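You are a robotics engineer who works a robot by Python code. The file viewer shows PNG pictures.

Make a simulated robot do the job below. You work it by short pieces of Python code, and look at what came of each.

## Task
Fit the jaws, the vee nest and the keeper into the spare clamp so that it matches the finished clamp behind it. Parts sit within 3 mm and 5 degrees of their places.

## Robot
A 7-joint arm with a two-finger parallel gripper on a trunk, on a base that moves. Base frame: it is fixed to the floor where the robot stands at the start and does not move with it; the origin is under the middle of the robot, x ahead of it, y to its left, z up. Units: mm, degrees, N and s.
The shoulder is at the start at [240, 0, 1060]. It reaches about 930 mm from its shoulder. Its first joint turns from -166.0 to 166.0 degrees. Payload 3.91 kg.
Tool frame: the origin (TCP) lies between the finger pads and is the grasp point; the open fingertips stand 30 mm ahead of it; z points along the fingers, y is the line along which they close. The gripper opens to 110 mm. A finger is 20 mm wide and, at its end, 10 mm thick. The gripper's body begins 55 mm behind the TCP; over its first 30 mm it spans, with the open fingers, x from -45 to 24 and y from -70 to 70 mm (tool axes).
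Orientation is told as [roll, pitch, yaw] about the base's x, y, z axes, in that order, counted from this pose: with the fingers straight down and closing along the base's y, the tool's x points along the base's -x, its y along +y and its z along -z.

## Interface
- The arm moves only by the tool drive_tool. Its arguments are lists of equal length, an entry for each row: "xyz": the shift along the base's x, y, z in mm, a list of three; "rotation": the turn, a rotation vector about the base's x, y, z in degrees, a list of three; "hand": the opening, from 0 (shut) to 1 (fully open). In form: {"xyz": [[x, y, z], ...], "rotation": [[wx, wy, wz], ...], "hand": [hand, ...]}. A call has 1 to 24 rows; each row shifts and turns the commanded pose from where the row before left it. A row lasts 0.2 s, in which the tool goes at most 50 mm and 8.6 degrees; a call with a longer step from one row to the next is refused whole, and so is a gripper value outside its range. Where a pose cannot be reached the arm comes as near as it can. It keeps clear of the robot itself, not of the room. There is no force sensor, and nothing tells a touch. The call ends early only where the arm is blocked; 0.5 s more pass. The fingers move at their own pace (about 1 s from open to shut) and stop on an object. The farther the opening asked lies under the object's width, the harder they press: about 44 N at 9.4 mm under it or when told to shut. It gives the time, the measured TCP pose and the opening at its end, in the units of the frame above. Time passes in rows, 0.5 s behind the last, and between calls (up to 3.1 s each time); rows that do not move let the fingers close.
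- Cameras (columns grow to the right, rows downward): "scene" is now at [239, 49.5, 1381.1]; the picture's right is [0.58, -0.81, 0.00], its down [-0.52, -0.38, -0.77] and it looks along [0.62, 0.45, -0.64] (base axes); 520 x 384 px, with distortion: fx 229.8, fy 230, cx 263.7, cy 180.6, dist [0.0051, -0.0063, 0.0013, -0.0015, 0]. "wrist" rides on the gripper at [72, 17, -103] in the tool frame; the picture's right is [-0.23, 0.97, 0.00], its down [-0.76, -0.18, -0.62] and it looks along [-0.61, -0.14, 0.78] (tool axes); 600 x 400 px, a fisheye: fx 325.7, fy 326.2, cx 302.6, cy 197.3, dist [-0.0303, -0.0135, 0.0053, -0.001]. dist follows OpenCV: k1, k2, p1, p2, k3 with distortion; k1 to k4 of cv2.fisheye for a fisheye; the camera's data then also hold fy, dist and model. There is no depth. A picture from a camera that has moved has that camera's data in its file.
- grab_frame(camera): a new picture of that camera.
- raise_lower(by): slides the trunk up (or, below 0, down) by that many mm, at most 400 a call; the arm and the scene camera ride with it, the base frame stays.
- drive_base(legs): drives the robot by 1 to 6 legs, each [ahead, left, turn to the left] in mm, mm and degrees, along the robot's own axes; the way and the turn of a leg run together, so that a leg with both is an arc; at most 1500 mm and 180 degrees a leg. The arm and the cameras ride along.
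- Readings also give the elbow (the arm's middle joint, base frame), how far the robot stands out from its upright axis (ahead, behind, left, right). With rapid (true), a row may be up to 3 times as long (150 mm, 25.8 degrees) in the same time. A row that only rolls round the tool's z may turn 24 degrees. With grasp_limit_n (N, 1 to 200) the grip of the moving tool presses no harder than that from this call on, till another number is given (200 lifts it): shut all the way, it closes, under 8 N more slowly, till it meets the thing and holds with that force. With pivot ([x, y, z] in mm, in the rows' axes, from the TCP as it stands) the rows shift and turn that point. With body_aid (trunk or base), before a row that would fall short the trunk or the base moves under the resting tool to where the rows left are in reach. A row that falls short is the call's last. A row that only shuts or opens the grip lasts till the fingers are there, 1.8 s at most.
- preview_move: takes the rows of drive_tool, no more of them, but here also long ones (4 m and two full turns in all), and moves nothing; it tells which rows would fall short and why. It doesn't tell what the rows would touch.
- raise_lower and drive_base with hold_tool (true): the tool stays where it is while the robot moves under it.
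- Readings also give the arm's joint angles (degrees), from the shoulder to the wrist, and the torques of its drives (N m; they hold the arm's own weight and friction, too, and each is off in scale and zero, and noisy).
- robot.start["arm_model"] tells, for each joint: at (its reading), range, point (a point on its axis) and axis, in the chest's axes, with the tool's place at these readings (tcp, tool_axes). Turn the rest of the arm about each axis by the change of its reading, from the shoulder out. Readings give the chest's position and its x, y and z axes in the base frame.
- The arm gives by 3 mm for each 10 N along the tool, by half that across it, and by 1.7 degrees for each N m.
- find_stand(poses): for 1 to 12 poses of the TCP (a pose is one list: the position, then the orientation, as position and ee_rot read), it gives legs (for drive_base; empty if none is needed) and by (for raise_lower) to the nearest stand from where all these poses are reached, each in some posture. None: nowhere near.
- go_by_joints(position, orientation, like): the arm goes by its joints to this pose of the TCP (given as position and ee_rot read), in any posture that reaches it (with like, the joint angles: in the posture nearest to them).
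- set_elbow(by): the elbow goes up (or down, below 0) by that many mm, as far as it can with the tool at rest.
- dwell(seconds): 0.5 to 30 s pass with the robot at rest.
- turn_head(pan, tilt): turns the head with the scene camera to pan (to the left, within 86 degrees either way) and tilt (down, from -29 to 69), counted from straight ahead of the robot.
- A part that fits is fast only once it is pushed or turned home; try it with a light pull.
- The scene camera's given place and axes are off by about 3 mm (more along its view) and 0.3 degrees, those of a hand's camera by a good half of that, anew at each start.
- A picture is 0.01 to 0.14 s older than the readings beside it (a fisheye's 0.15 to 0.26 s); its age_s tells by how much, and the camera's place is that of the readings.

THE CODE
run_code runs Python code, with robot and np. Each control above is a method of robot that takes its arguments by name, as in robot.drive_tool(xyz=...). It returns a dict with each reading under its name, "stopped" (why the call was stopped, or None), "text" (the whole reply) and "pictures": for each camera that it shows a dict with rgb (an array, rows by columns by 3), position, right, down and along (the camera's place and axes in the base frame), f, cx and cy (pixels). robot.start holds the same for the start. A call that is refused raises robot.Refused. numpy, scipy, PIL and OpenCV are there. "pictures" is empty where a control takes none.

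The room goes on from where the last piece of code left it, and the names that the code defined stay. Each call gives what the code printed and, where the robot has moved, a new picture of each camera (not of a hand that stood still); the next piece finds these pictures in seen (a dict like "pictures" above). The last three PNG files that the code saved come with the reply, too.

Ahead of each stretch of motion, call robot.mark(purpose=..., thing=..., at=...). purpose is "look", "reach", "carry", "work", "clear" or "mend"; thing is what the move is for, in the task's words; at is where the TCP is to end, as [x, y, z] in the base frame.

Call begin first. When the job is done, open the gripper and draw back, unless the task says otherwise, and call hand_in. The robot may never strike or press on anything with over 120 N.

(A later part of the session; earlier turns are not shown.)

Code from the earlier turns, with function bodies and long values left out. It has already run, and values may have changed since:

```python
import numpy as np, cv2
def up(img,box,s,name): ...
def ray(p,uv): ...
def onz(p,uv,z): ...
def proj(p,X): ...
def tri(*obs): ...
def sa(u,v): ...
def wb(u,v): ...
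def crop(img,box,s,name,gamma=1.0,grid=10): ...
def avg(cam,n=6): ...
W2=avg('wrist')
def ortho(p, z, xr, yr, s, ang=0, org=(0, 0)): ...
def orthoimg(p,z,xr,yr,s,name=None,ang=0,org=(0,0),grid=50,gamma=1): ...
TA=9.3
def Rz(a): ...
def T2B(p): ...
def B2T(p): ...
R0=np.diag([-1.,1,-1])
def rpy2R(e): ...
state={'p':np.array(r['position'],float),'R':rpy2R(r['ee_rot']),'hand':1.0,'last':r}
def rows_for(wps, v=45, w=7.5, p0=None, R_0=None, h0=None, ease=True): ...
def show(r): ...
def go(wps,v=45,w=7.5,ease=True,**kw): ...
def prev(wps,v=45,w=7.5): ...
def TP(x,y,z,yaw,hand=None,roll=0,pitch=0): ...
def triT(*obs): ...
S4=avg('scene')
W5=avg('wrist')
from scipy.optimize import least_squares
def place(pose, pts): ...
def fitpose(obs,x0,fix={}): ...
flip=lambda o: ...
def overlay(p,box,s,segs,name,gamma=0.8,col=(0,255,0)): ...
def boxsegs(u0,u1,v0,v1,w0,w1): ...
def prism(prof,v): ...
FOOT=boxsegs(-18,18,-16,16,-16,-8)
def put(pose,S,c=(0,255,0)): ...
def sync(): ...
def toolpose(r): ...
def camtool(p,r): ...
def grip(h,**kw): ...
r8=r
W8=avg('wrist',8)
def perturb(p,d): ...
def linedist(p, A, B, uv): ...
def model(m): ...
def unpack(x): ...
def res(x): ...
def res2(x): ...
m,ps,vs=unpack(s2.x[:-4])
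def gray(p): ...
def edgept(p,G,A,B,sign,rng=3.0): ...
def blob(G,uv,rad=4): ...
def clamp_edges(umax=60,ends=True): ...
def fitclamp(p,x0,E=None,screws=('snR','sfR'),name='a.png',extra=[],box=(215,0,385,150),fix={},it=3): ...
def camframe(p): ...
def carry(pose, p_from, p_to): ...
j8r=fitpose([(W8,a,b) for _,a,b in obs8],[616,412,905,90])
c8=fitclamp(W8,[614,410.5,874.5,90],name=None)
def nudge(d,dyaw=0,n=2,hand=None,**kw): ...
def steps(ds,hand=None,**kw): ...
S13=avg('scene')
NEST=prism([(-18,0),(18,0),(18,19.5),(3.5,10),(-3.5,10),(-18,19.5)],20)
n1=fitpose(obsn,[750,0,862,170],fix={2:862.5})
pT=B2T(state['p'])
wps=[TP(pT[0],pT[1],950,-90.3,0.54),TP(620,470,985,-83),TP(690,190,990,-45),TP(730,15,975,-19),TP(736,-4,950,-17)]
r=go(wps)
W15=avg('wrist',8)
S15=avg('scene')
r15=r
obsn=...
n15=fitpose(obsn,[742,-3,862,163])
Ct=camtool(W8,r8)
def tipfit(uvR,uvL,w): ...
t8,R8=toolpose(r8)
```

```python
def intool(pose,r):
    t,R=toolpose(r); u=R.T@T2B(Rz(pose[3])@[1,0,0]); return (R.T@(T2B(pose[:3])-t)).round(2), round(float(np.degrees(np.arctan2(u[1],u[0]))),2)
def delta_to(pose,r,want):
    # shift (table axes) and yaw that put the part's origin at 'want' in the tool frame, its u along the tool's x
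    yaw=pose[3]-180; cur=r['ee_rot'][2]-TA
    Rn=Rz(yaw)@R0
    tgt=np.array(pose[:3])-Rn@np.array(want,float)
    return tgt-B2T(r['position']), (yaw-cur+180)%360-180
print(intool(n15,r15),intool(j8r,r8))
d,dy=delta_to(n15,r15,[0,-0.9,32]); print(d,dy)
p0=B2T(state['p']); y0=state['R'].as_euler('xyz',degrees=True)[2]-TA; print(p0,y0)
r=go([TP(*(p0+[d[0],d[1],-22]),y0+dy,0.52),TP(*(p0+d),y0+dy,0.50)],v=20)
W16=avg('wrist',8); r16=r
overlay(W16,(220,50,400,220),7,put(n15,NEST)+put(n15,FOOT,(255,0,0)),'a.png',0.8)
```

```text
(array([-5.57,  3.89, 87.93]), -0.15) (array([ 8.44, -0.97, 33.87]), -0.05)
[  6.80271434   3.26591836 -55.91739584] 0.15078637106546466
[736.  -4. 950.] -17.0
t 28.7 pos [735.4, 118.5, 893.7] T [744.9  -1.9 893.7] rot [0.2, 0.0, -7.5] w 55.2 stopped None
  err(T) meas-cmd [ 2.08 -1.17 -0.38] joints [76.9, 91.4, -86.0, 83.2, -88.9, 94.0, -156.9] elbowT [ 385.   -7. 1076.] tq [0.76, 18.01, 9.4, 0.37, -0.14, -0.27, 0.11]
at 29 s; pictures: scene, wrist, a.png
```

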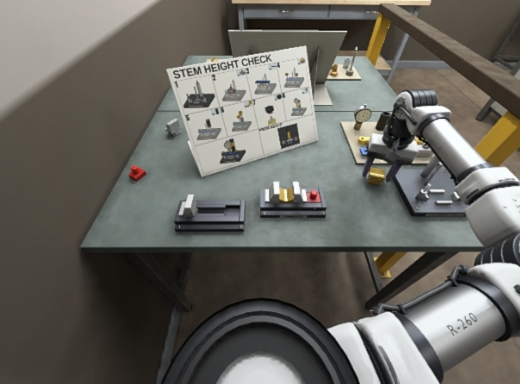

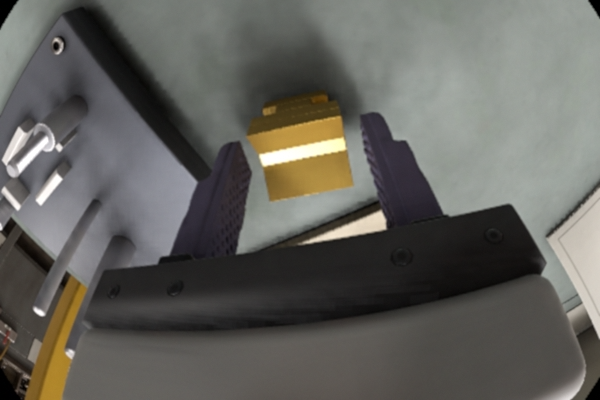

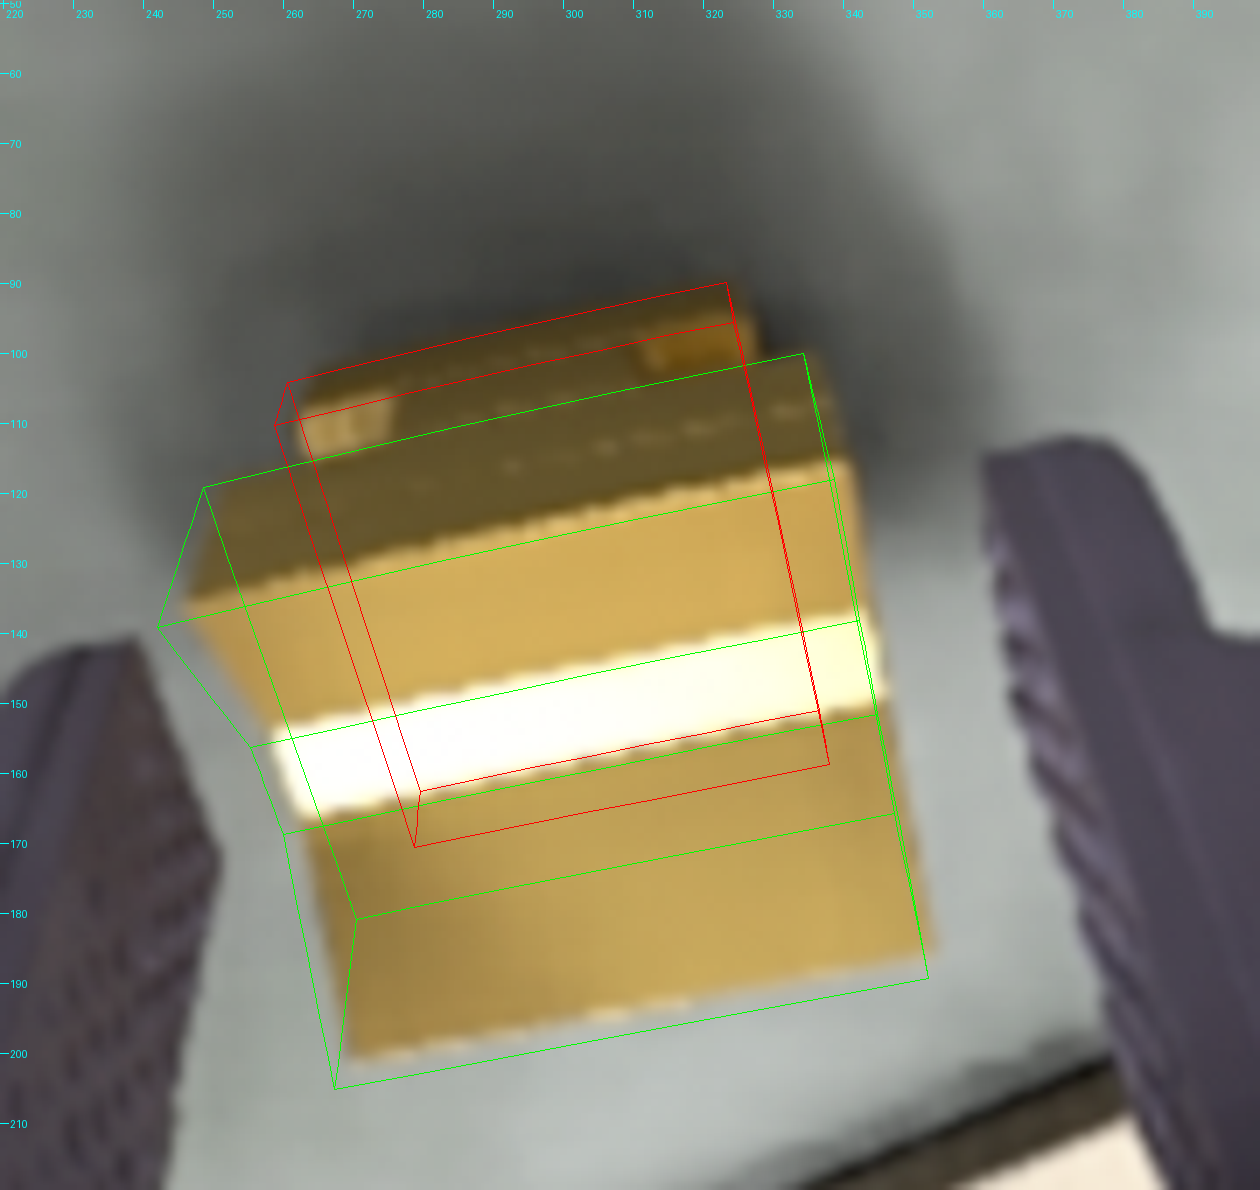

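```python
obsn=[(W16,(18,20,19),(245.7,135.8)),(W16,(18,-20,19),(341,115)),(W16,(3.5,20,9.5),(258,153.6)),(W16,(3.5,-20,9.5),(344,136.3)),(W16,(-3.5,20,9.5),(262.3,167)),(W16,(-3.5,-20,9.5),(346.5,149.3)),(W16,(-18,20,19),(269.3,201.5)),(W16,(-18,-20,19),(353.7,185.3)),(W16,(18,-20,1),(336.5,99.5)),(W16,(18,20,1),(251,118.5))]
n16=fitpose(obsn,n15); print(intool(n16,r16))
```

```text
pose [744.25  -1.62 859.28 163.21] rms 0.44 [-0.4  0.5 -0.3  0.7  0.1 -0.1  0.  -0.5  0.2 -1.2  0.  -0.3  0.5  0.3
 -0.1  0.9 -0.1 -0.1  0.  -0.3]
(array([ 6.900e-01, -3.000e-02,  3.442e+01]), -0.01)
at 29 s; pictures: none, as the robot has not moved
```

```python
dd=T2B([0.1,0.7,-2.2])
r=robot.drive_tool(xyz=[dd.tolist(),[0,0,0]],rotation=[[0,0,0]]*2,hand=[0.46,0.0]); state.update(p=state['p']+dd,hand=0.0,last=r); show(r)
W17=avg('wrist',8); r17=r
crop(W17['rgb'],(225,75,375,215),9,'a.png',0.7,5)
```

```text
t 29.6 pos [733.0, 119.0, 892.4] T [742.6  -1.  892.4] rot [0.2, -0.1, -7.6] w 39.8 stopped None
  err(T) meas-cmd [-0.31 -0.99  0.52] joints [77.0, 91.3, -86.2, 83.4, -89.0, 93.8, -156.7] elbowT [ 384.   -8. 1073.] tq [0.48, 18.09, 9.41, 0.42, -0.18, -0.28, 0.07]
at 30 s; pictures: scene, wrist, a.png
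```

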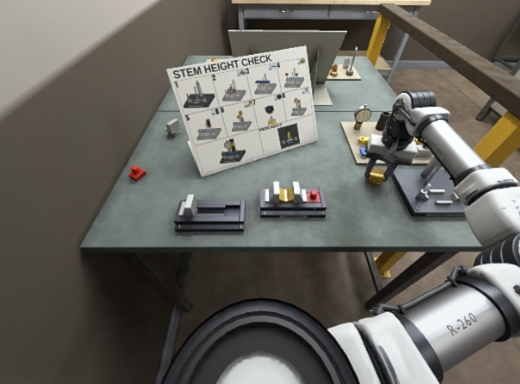

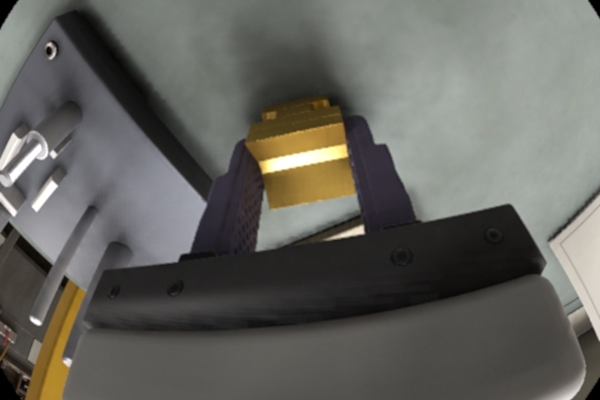

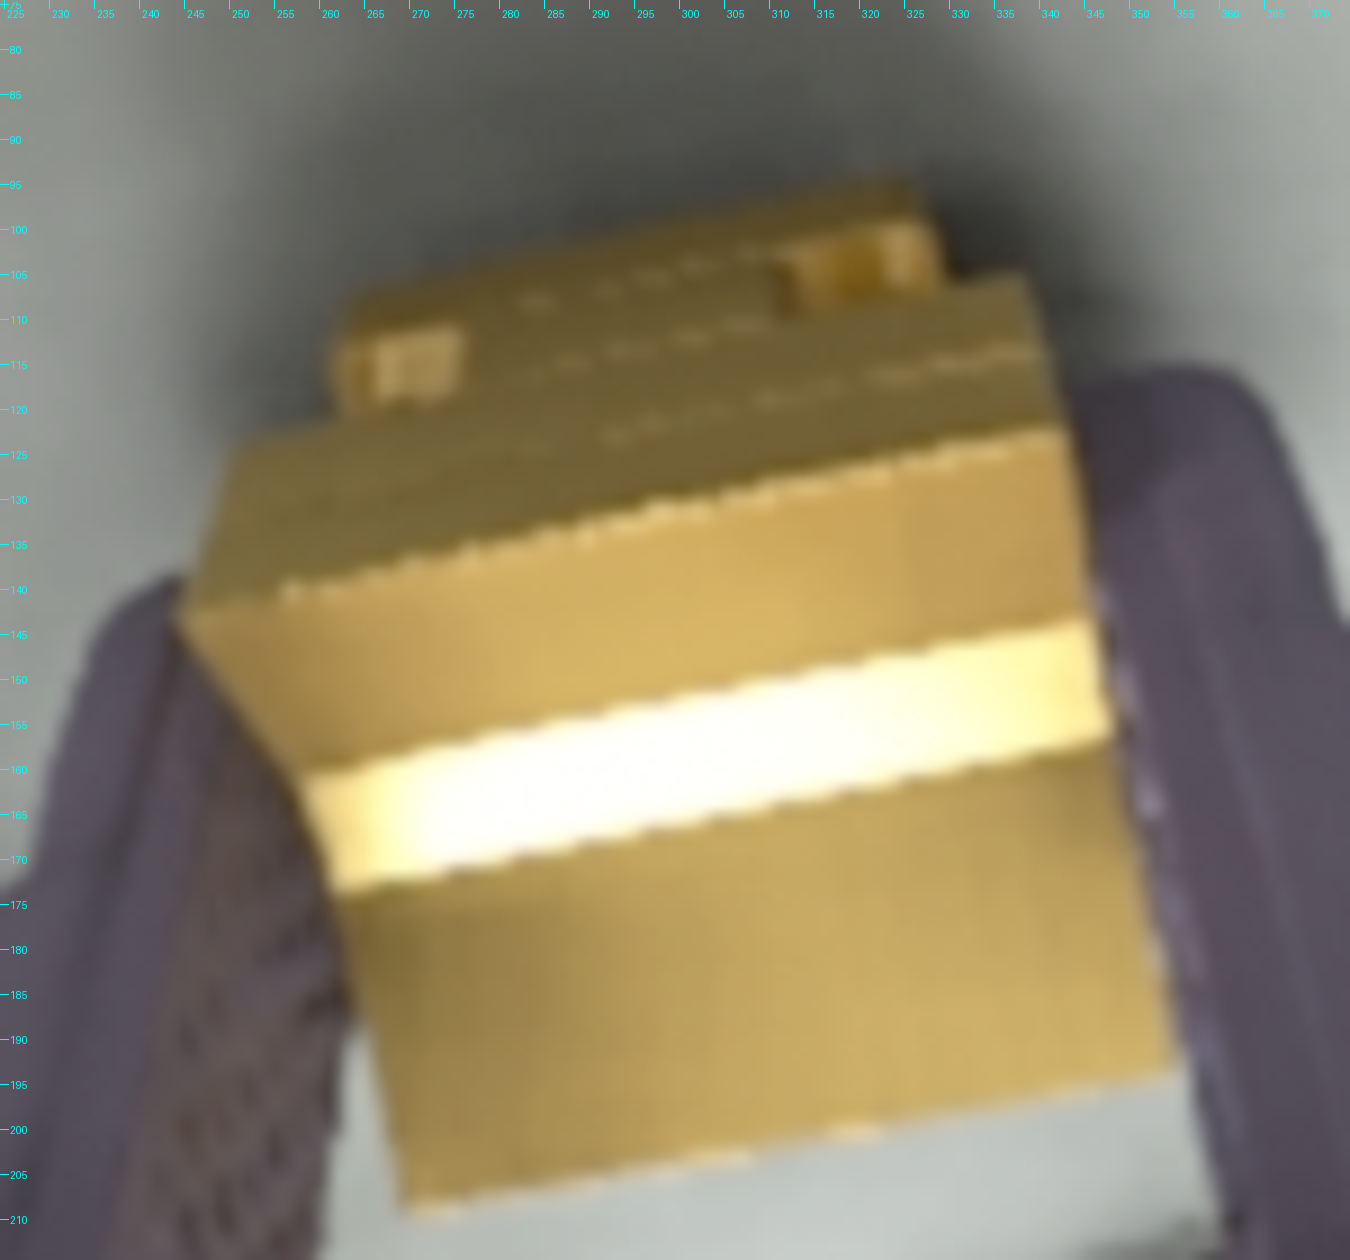

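```python
obsn=[(W17,(18,20,19),(243.8,142.6)),(W17,(18,-20,19),(343,121.6)),(W17,(3.5,20,9.5),(257.8,160.6)),(W17,(3.5,-20,9.5),(345.7,143.2)),(W17,(-3.5,20,9.5),(261.7,174)),(W17,(-3.5,-20,9.5),(348.3,156.4)),(W17,(-18,20,19),(269.2,210)),(W17,(-18,-20,19),(355.8,193.3)),(W17,(18,-20,1),(338.5,104.6)),(W17,(18,20,1),(250.3,123.8))]
n17=fitpose(obsn,n15); print(intool(n17,r17))
for uv,w in [((263.5,107.6),-15),((326,94),-15),((261,113.3),-8),((327.8,98.8),-8)]:
    P=B2T(onz(W17,uv,n17[2]+w)); print(w,((P-n17[:3])@Rz(n17[3])).round(2))
robot.mark(purpose="carry",thing="vee nest",at=T2B([614,412,909]).tolist())
p0=B2T(state['p'])
wps=[TP(p0[0]-1,p0[1]+1,935,-17),TP(722,60,980,-29),TP(670,220,987,-58),TP(625,355,985,-83),TP(613.5,411,958,-90),TP(613,413,934,-90)]
r=go(wps,v=42)
W18=avg('wrist',8); r18=r
crop(W18['rgb'],(180,0,420,220),6,'a.png',0.7)
```

```text
pose [743.55  -1.05 862.88 163.12] rms 0.48 [ 0.2  0.7 -0.   0.7 -0.5 -0.2  0.3 -0.8  0.2 -1.1  0.2 -0.5  0.2 -0.
 -0.1  0.9 -0.2  0.1 -0.3  0.1]
(array([-0.87,  0.14, 29.53]), -0.02)
-15 [ 18.03  15.33 -15.  ]
-15 [ 17.95 -15.67 -15.  ]
-8 [18.16 15.78 -8.  ]
-8 [ 18.09 -16.05  -8.  ]
t 32.9 pos [540.0, 505.9, 934.2] T [614.7 412.  934.2] rot [0.1, -0.1, -80.8] w 0.0 stopped None
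  err(T) meas-cmd [ 1.66 -1.02  0.2 ] joints [55.4, 106.8, -83.6, 131.0, -73.3, 83.8, -14.3] elbowT [ 489.   76. 1167.] tq [0.46, 11.26, 8.13, -2.02, -0.03, -0.3, 0.03]
at 33 s; pictures: scene, wrist, a.png
```

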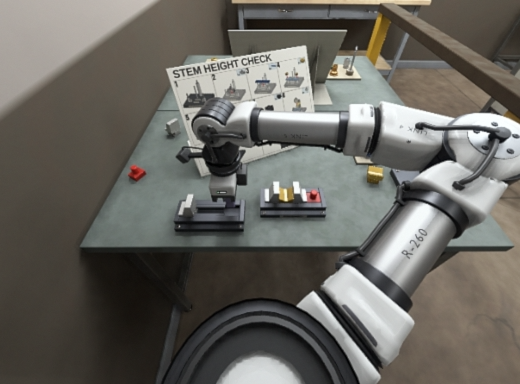

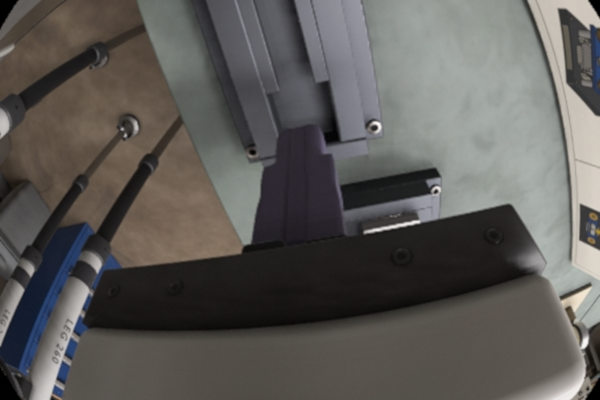

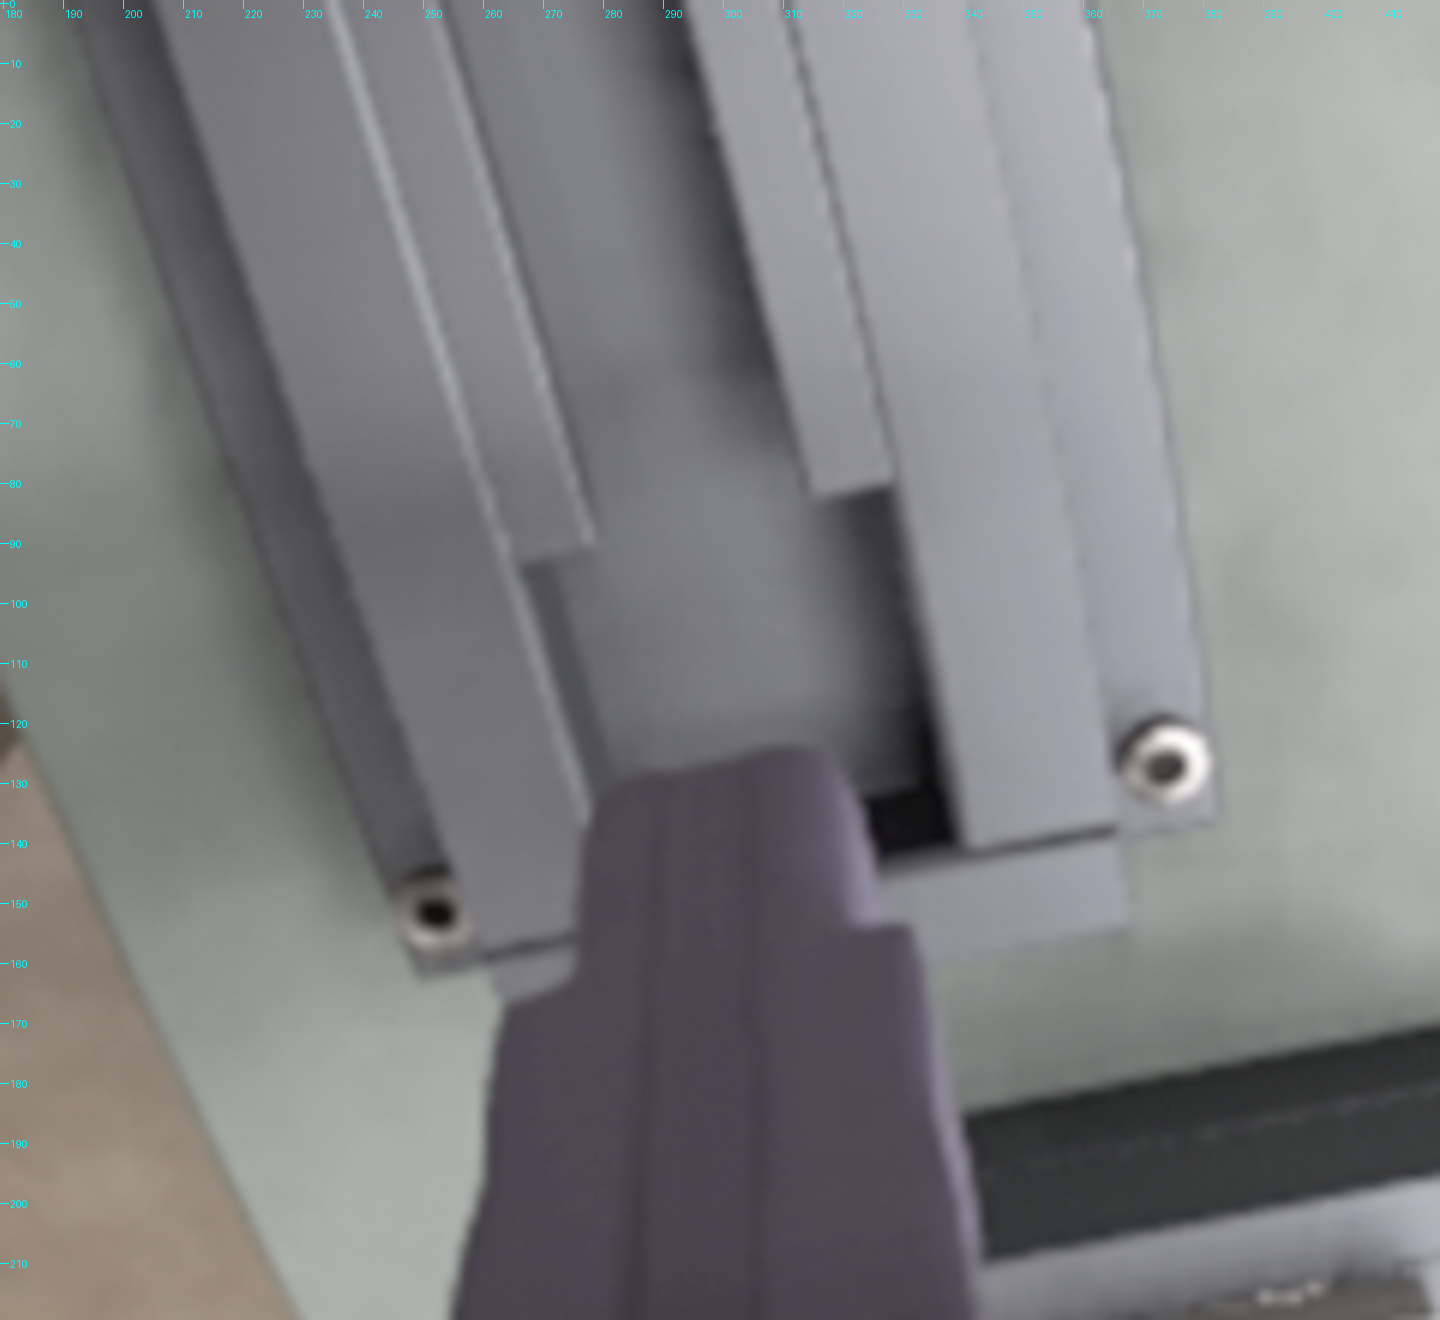

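```python
S18=avg('scene',8)
crop(S18['rgb'],(345,150,405,200),16,'a.png',0.8,5)
crop(S13['rgb'],(345,150,405,200),16,'b.png',0.8,5)
crop(S15['rgb'],(345,150,405,200),16,'c.png',0.8,5)
for S in (S4,S15,S18): print(B2T(S['position']))
```

```text
[ 276.06091001  336.20669827 1366.2       ]
[ 276.15959558  336.19053789 1371.7       ]
[ 276.07707039  336.30538384 1370.7       ]
at 33 s; pictures: a.png, b.png, c.png
```

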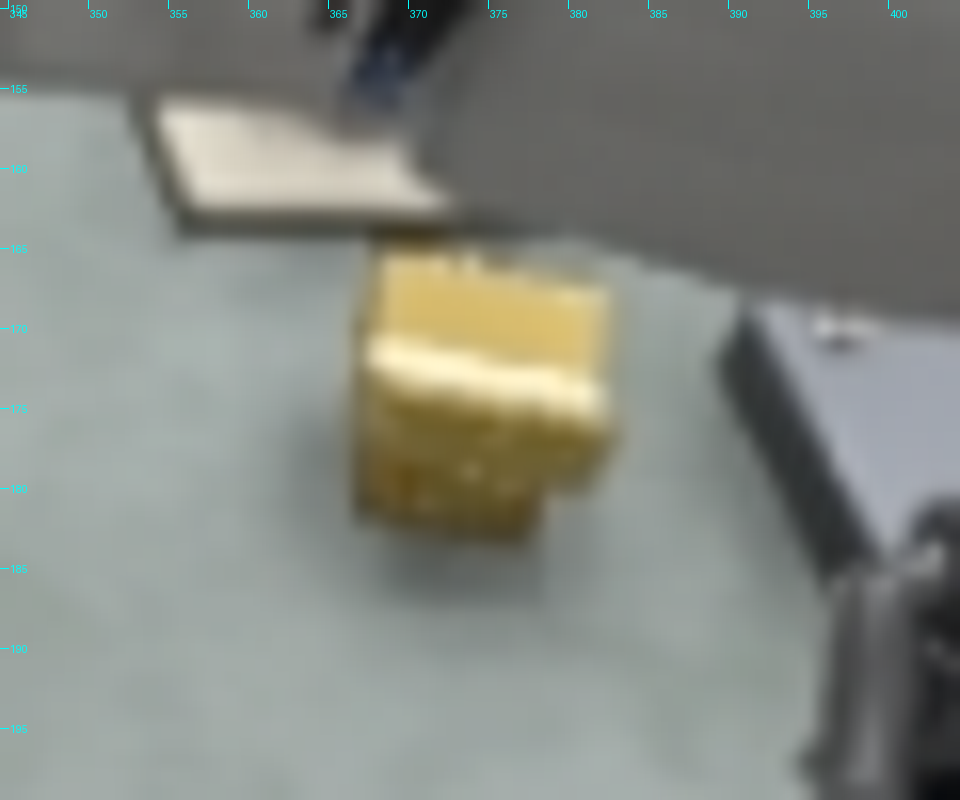

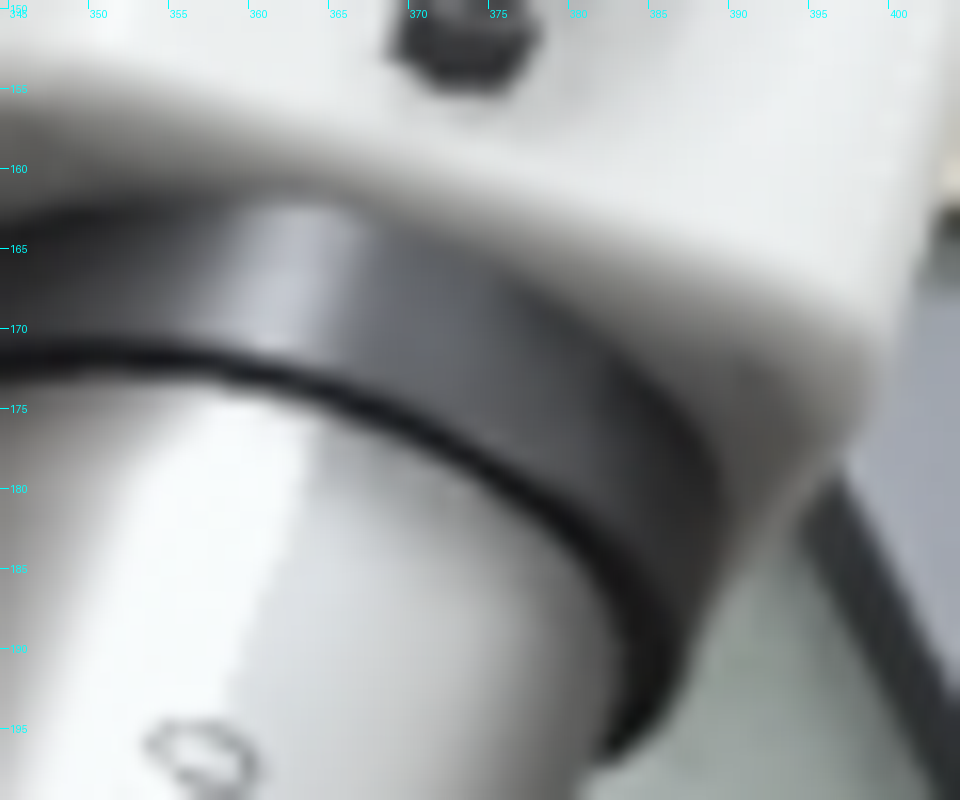

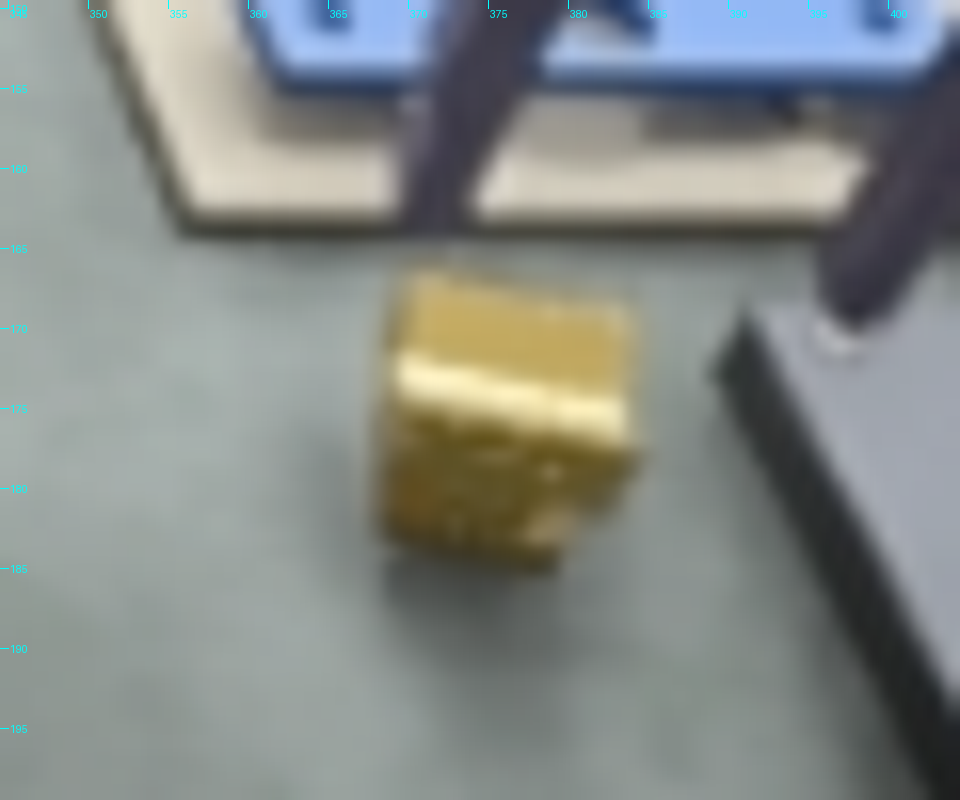

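```python
g16=cv2.cvtColor(W16['rgb'],cv2.COLOR_RGB2GRAY);g17=cv2.cvtColor(W17['rgb'],cv2.COLOR_RGB2GRAY)
pts=np.float32([(58,45),(81,9),(547,238),(62,17),(36,140)]); zs=[868,847.5,850,865,905]
p2,st,er=cv2.calcOpticalFlowPyrLK(g16,g17,pts.reshape(-1,1,2),None,winSize=(15,15),maxLevel=2); p2=p2.reshape(-1,2); print(p2-pts)
X=[onz(W16,a,z) for a,z in zip(pts,zs)]
f=lambda d: np.concatenate([proj(perturb(W16,np.r_[T2B(d),0,0,0]),x)[0]-b for x,b in zip(X,p2)])
s=least_squares(f,[0,0,0]); print('camera move',s.x.round(2),s.fun.round(1))
print('nest shift in scene', B2T(onz(S18,(374.7,172.7),872)-onz(S15,(376.5,174.3),872)))
c18=fitclamp(W18,c8,name='a.png',box=(200,0,400,170))
```

```text
[[-7.0980606  4.810295 ]
 [-6.345192   3.3076687]
 [ 2.0125122  4.392761 ]
 [-7.279194   3.9862366]
 [-6.55122    7.389557 ]]
camera move [-0.13  1.05 -4.98] [ 0.3 -0.3  0.1 -0.1 -0.5  0.3  0.3 -0.1 -0.5  0.3]
nest shift in scene [5.72220628 3.89412149 0.        ]
clamp [613.52 411.58 874.56  89.9 ] res [ 0.8 -0.1  0.4 -0.1  0.2 -0.2  0.2 -0.4  0.1 -0.4  0.   0.1 -0.3  0.2
  0.6 -0.1]
at 33 s; pictures: a.png
```

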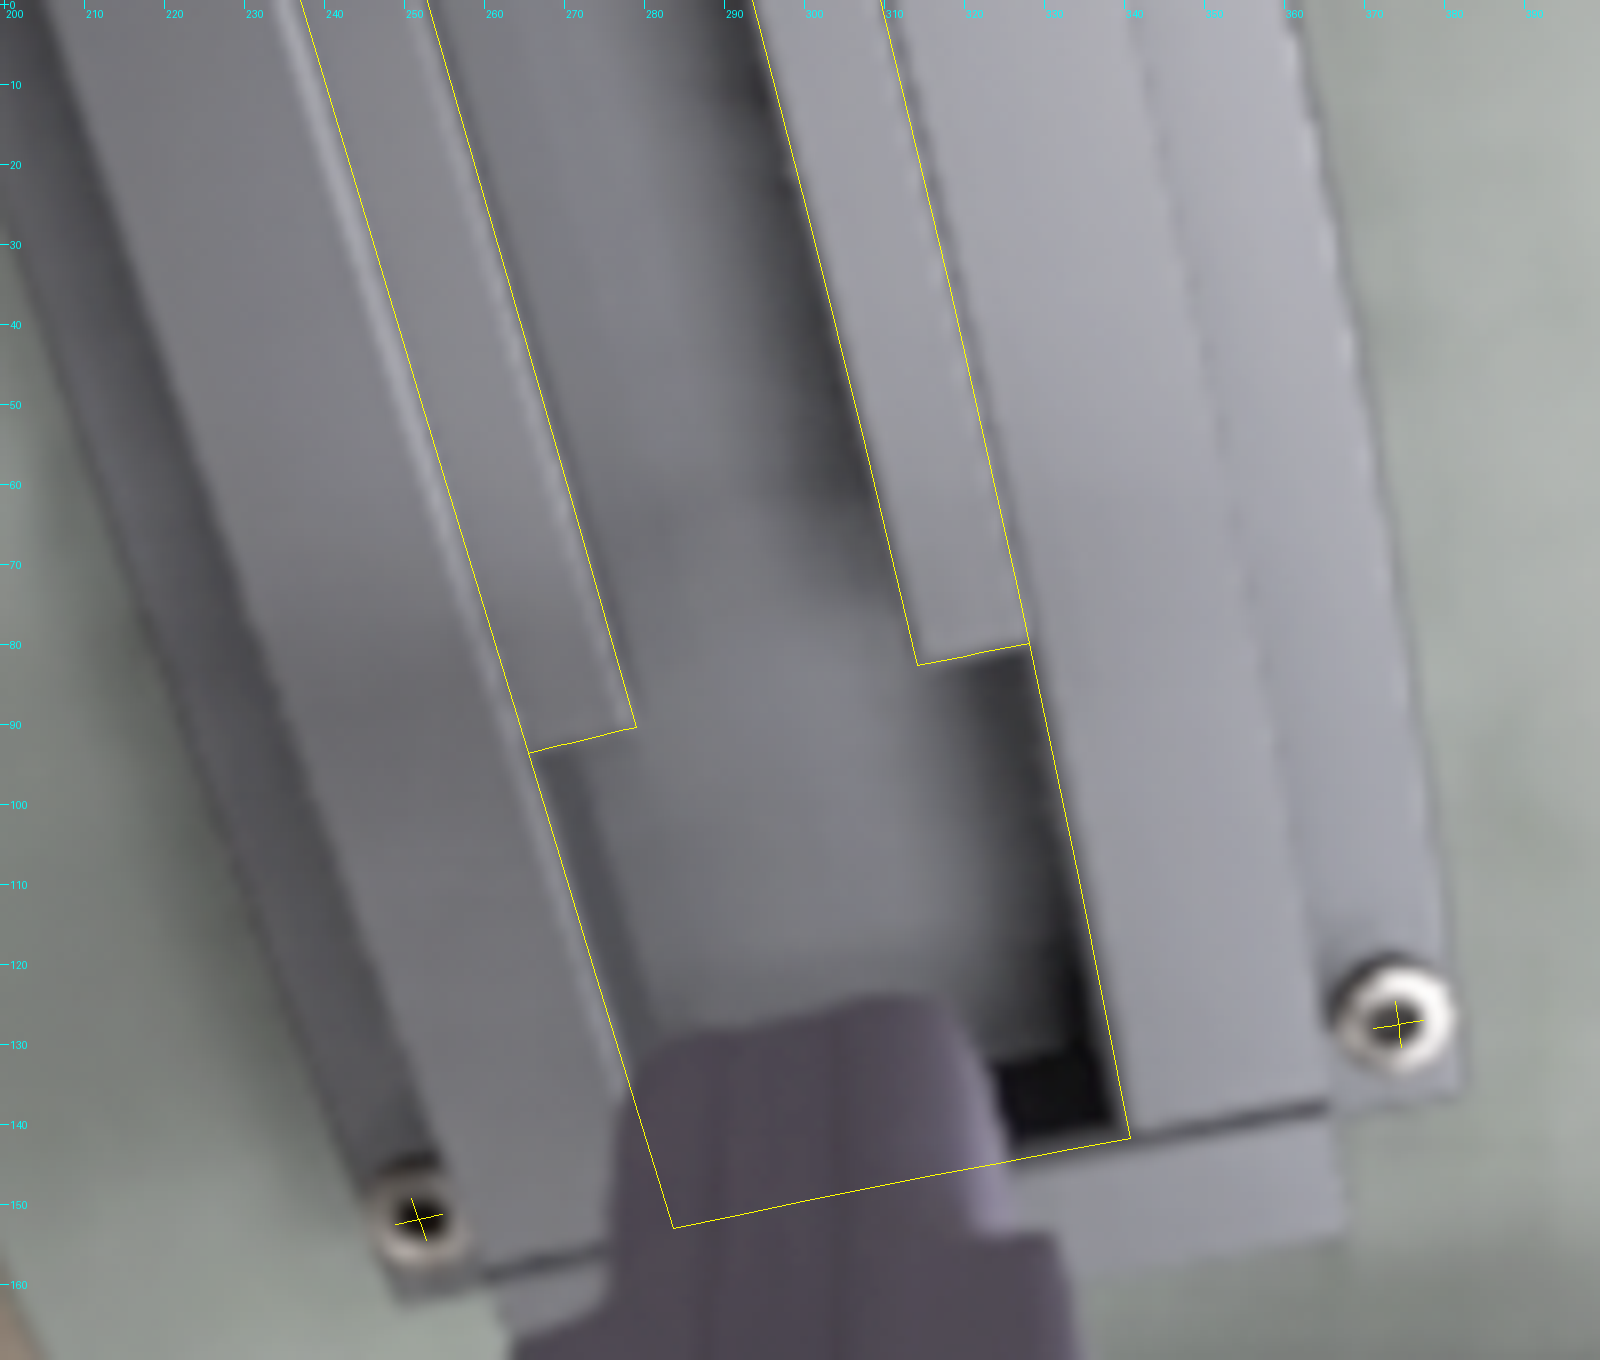

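```python
robot.mark(purpose="mend",thing="vee nest (slipped out at the lift)",at=T2B([749,3,894]).tolist())
wps=[TP(616,400,965,-87,0.15),TP(635,335,985,-78,0.3),TP(700,150,985,-40,0.54),TP(738,20,968,-18),TP(743,3,935,-16)]
r=go(wps)
W19=avg('wrist',8); r19=r
crop(W19['rgb'],(225,50,385,200),9,'a.png',0.7,5)
```

```text
t 36.1 pos [734.0, 121.2, 935.8] T [743.9   1.  935.8] rot [0.2, 0.0, -6.5] w 59.8 stopped None
  err(T) meas-cmd [ 0.94 -2.01  0.8 ] joints [76.5, 95.6, -84.5, 82.4, -84.9, 96.1, -157.7] elbowT [ 388.   -2. 1100.] tq [-0.1, 18.75, 9.24, -0.16, 0.0, -0.13, 0.1]
at 36 s; pictures: scene, wrist, a.png
```

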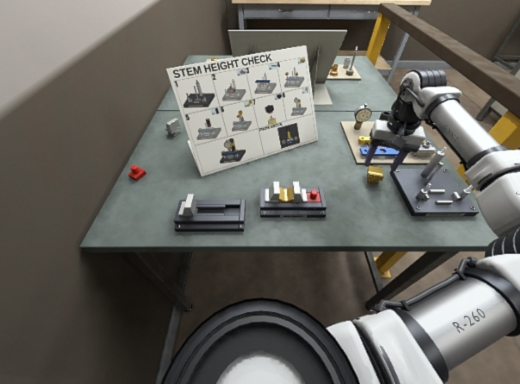

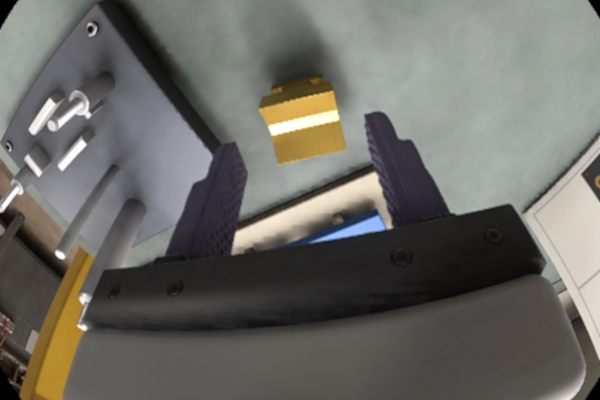

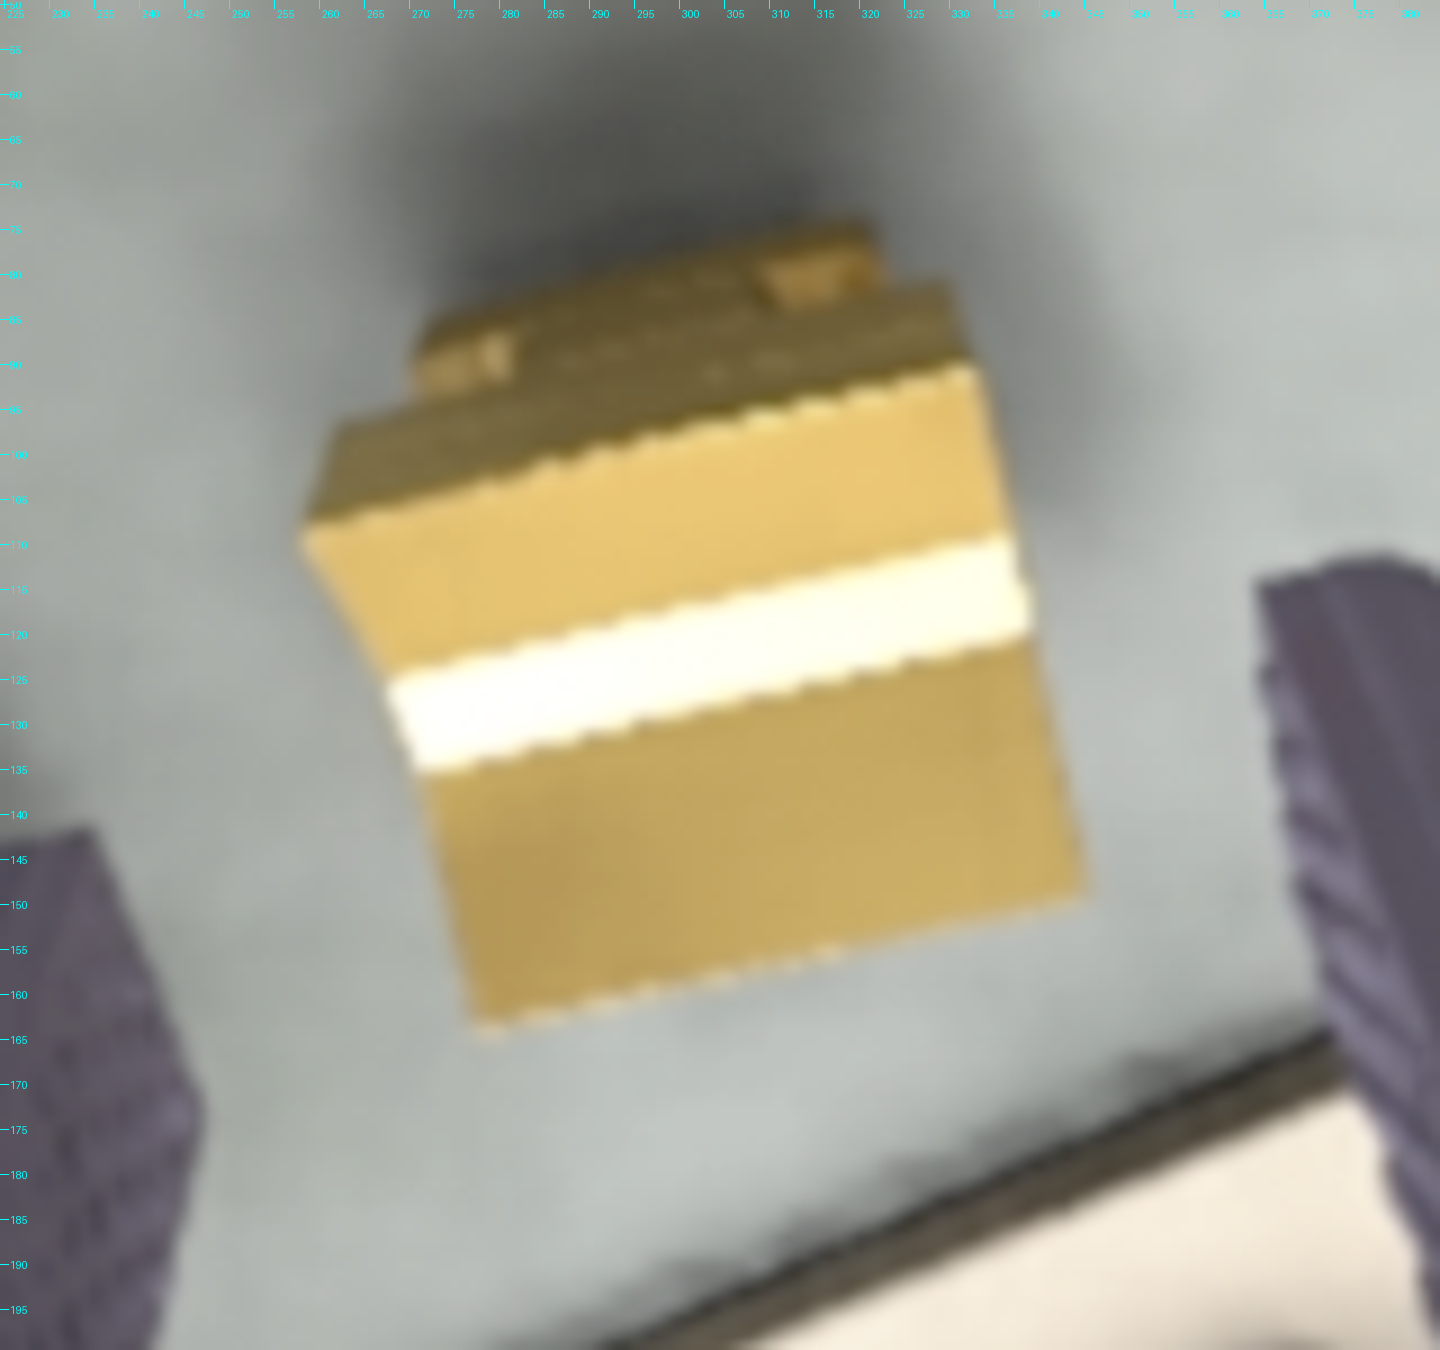

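```python
print('pin top',triT((W15,(87,244)),(W17,(36,320)),(W19,(61,254))))
print('column top',triT((W17,(66,361)),(W19,(84,325))))
obsn=[(W19,(18,20,19),(257.7,108.3)),(W19,(18,-20,19),(333,90)),(W19,(3.5,20,9.5),(267.3,125.3)),(W19,(3.5,-20,9.5),(336.8,108.8)),(W19,(-3.5,20,9.5),(270.7,136)),(W19,(-3.5,-20,9.5),(339.3,119.8)),(W19,(-18,20,19),(277.2,165)),(W19,(-18,-20,19),(346,149)),(W19,(18,-20,1),(330,80.7)),(W19,(18,20,1),(262,96.6))]
n19=fitpose(obsn,n15); print(intool(n19,r19))
d,dy=delta_to(n19,r19,[0,-0.5,31.5]); print(d,dy)
p0=B2T(state['p']); y0=state['R'].as_euler('xyz',degrees=True)[2]-TA; print(p0,y0)
r=go([TP(*(p0+[d[0],d[1],-18]),y0+dy,0.5),TP(*(p0+d),y0+dy,0.47)],v=15)
W20=avg('wrist',8); r20=r
crop(W20['rgb'],(225,75,375,215),9,'a.png',0.7,5)
```

```text
pin top (array([ 710.9, -131.1,  949.3]), [0.5, 0.4, 0.9])
column top (array([ 774.4, -234.6,  937.6]), [6.1, 6.1])
pose [748.02   0.89 862.96 165.5 ] rms 0.39 [-0.1  0.5 -0.2  0.6  0.2 -0.4  0.1 -0.1  0.4 -0.6  0.1 -0.1  0.1 -0.3
  0.   0.7  0.  -0.6 -0.6  0.2]
(array([-3.95,  0.76, 72.85]), -1.3)
[  4.20354293   0.38638684 -41.3440003 ] 1.3007761189030305
[743.   3. 935.] -16.0
t 37.7 pos [738.9, 123.7, 893.7] T [749.2   2.7 893.7] rot [0.3, 0.1, -5.2] w 55.6 stopped None
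  err(T) meas-cmd [ 1.97 -0.72  0.04] joints [76.0, 92.6, -87.2, 82.4, -87.5, 93.0, -158.9] elbowT [ 386.   -5. 1078.] tq [0.29, 18.17, 9.29, 0.04, -0.05, -0.22, 0.06]
at 38 s; pictures: scene, wrist, a.png
```

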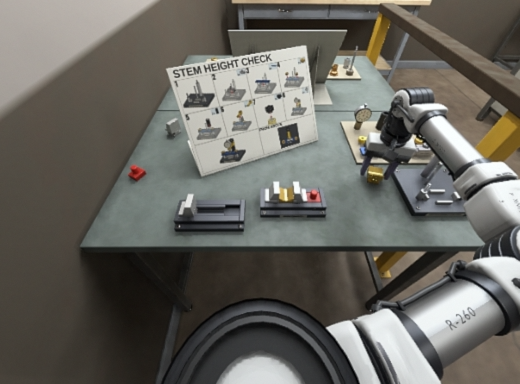

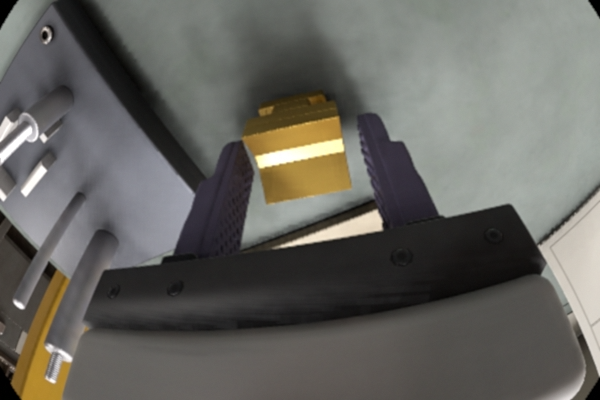

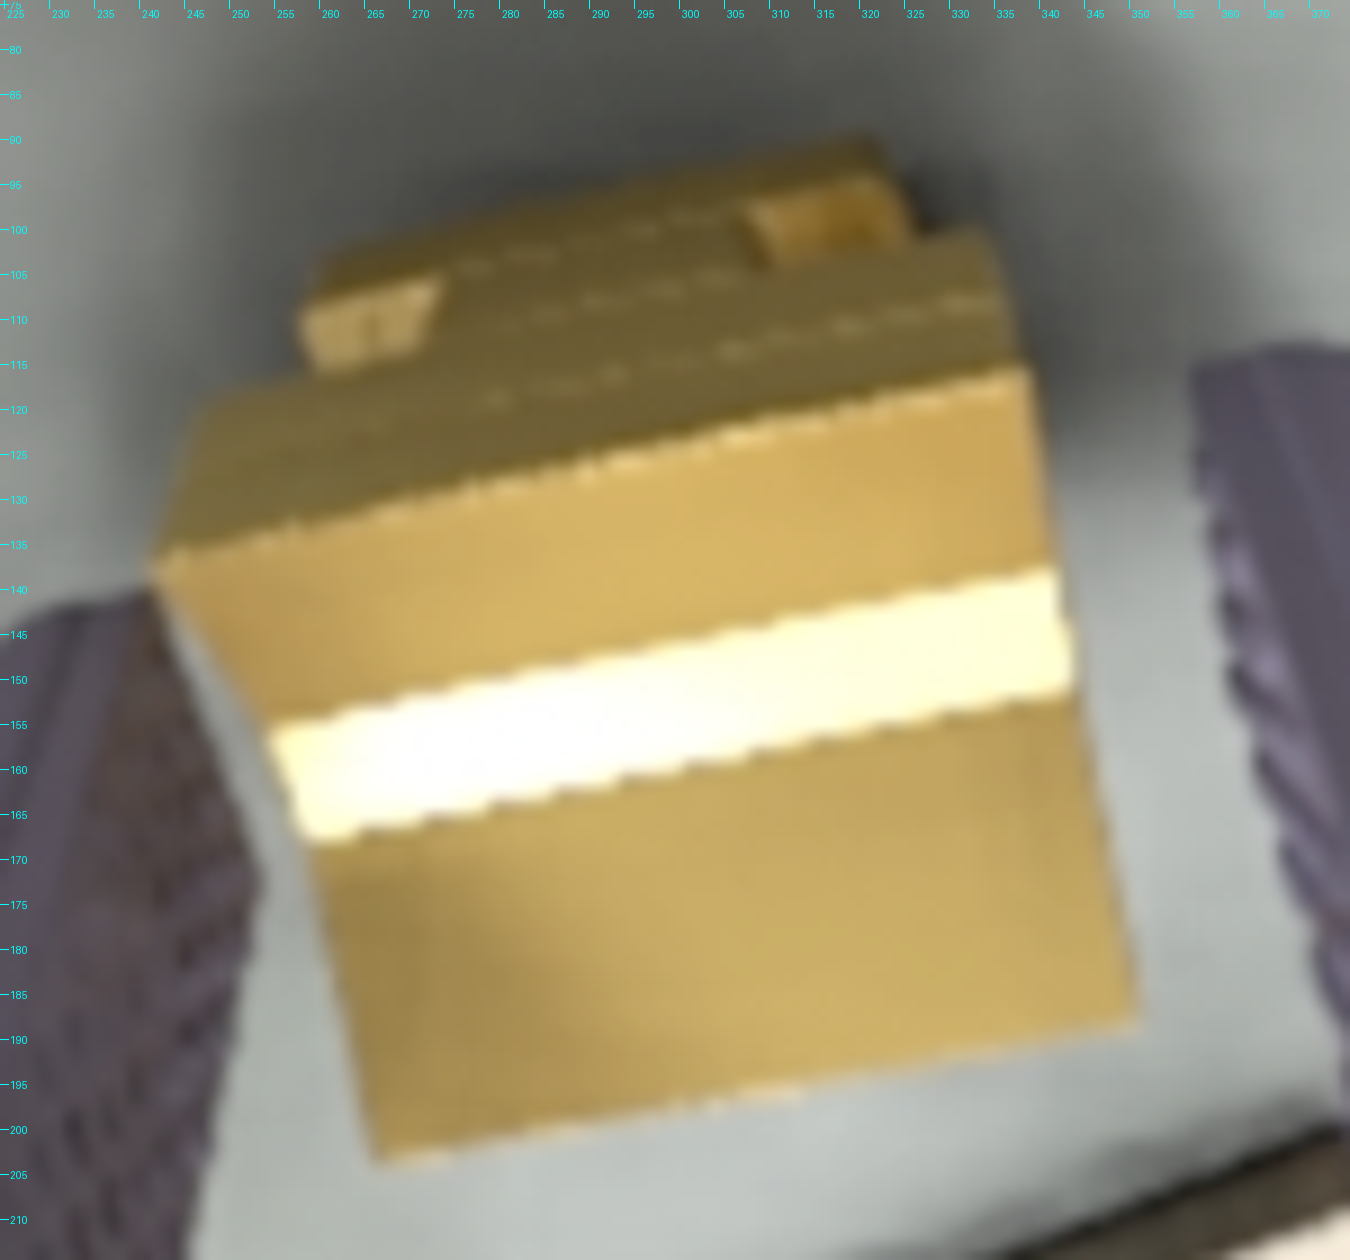

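```python
obsn=[(W20,(18,20,19),(240.8,137)),(W20,(18,-20,19),(338.8,115.3)),(W20,(3.5,20,9.5),(254.2,155.5)),(W20,(3.5,-20,9.5),(341.8,137.5)),(W20,(-3.5,20,9.5),(258.5,168.7)),(W20,(-3.5,-20,9.5),(344,150.8)),(W20,(-18,20,19),(265.7,204.3)),(W20,(-18,-20,19),(351.7,187.8)),(W20,(18,-20,1),(334,99.6)),(W20,(18,20,1),(247,119.3))]
n20=fitpose(obsn,n15); print(intool(n20,r20))
print('column top',triT((W20,(51,378)),(W19,(84,325))))
```

```text
pose [748.6    1.46 862.8  165.47] rms 0.47 [-0.3  0.6 -0.5  1.  -0.1 -0.4  0.1 -0.6  0.2 -1.   0.5 -0.4  0.4  0.1
  0.   0.7  0.1  0.1 -0.2 -0.3]
(array([ 0.21, -1.47, 30.89]), 0.03)
column top (array([ 746.1, -142.5,  972.4]), [0.2, 0.2])
at 38 s; pictures: none, as the robot has not moved
```

```python
r=robot.drive_tool(xyz=[[0,0,0]]*3,rotation=[[0,0,0]]*3,hand=[0,0,0]); state.update(hand=0.0,last=r); show(r)
W21=avg('wrist',6); r21=r
r=steps([[0,0,2],[0,0,4],[0,0,4],[0,0,2]])
W22=avg('wrist',8); r22=r
crop(W21['rgb'],(225,75,375,215),6,'a.png',0.7,5)
crop(W22['rgb'],(225,75,375,215),9,'b.png',0.7,5)
```

```text
t 38.7 pos [738.9, 123.7, 893.7] T [749.2   2.7 893.7] rot [0.2, 0.1, -5.2] w 39.8 stopped None
  err(T) meas-cmd [ 1.97 -0.72  0.04] joints [76.0, 92.6, -87.3, 82.4, -87.5, 93.0, -158.9] elbowT [ 386.   -5. 1078.] tq [0.33, 18.47, 9.28, -0.02, -0.14, -0.13, 0.08]
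t 39.8 pos [738.9, 123.2, 907.0] T [749.1   2.2 907. ] rot [0.2, 0.1, -5.2] w 39.8 stopped None
  err(T) meas-cmd [ 1.89 -1.21  1.34] joints [76.0, 93.6, -86.5, 82.3, -86.8, 93.9, -159.0] elbowT [ 390.   -4. 1085.] tq [0.31, 19.76, 10.51, -0.38, -0.03, -0.08, 0.04]
at 40 s; pictures: scene, wrist, a.png, b.png
```

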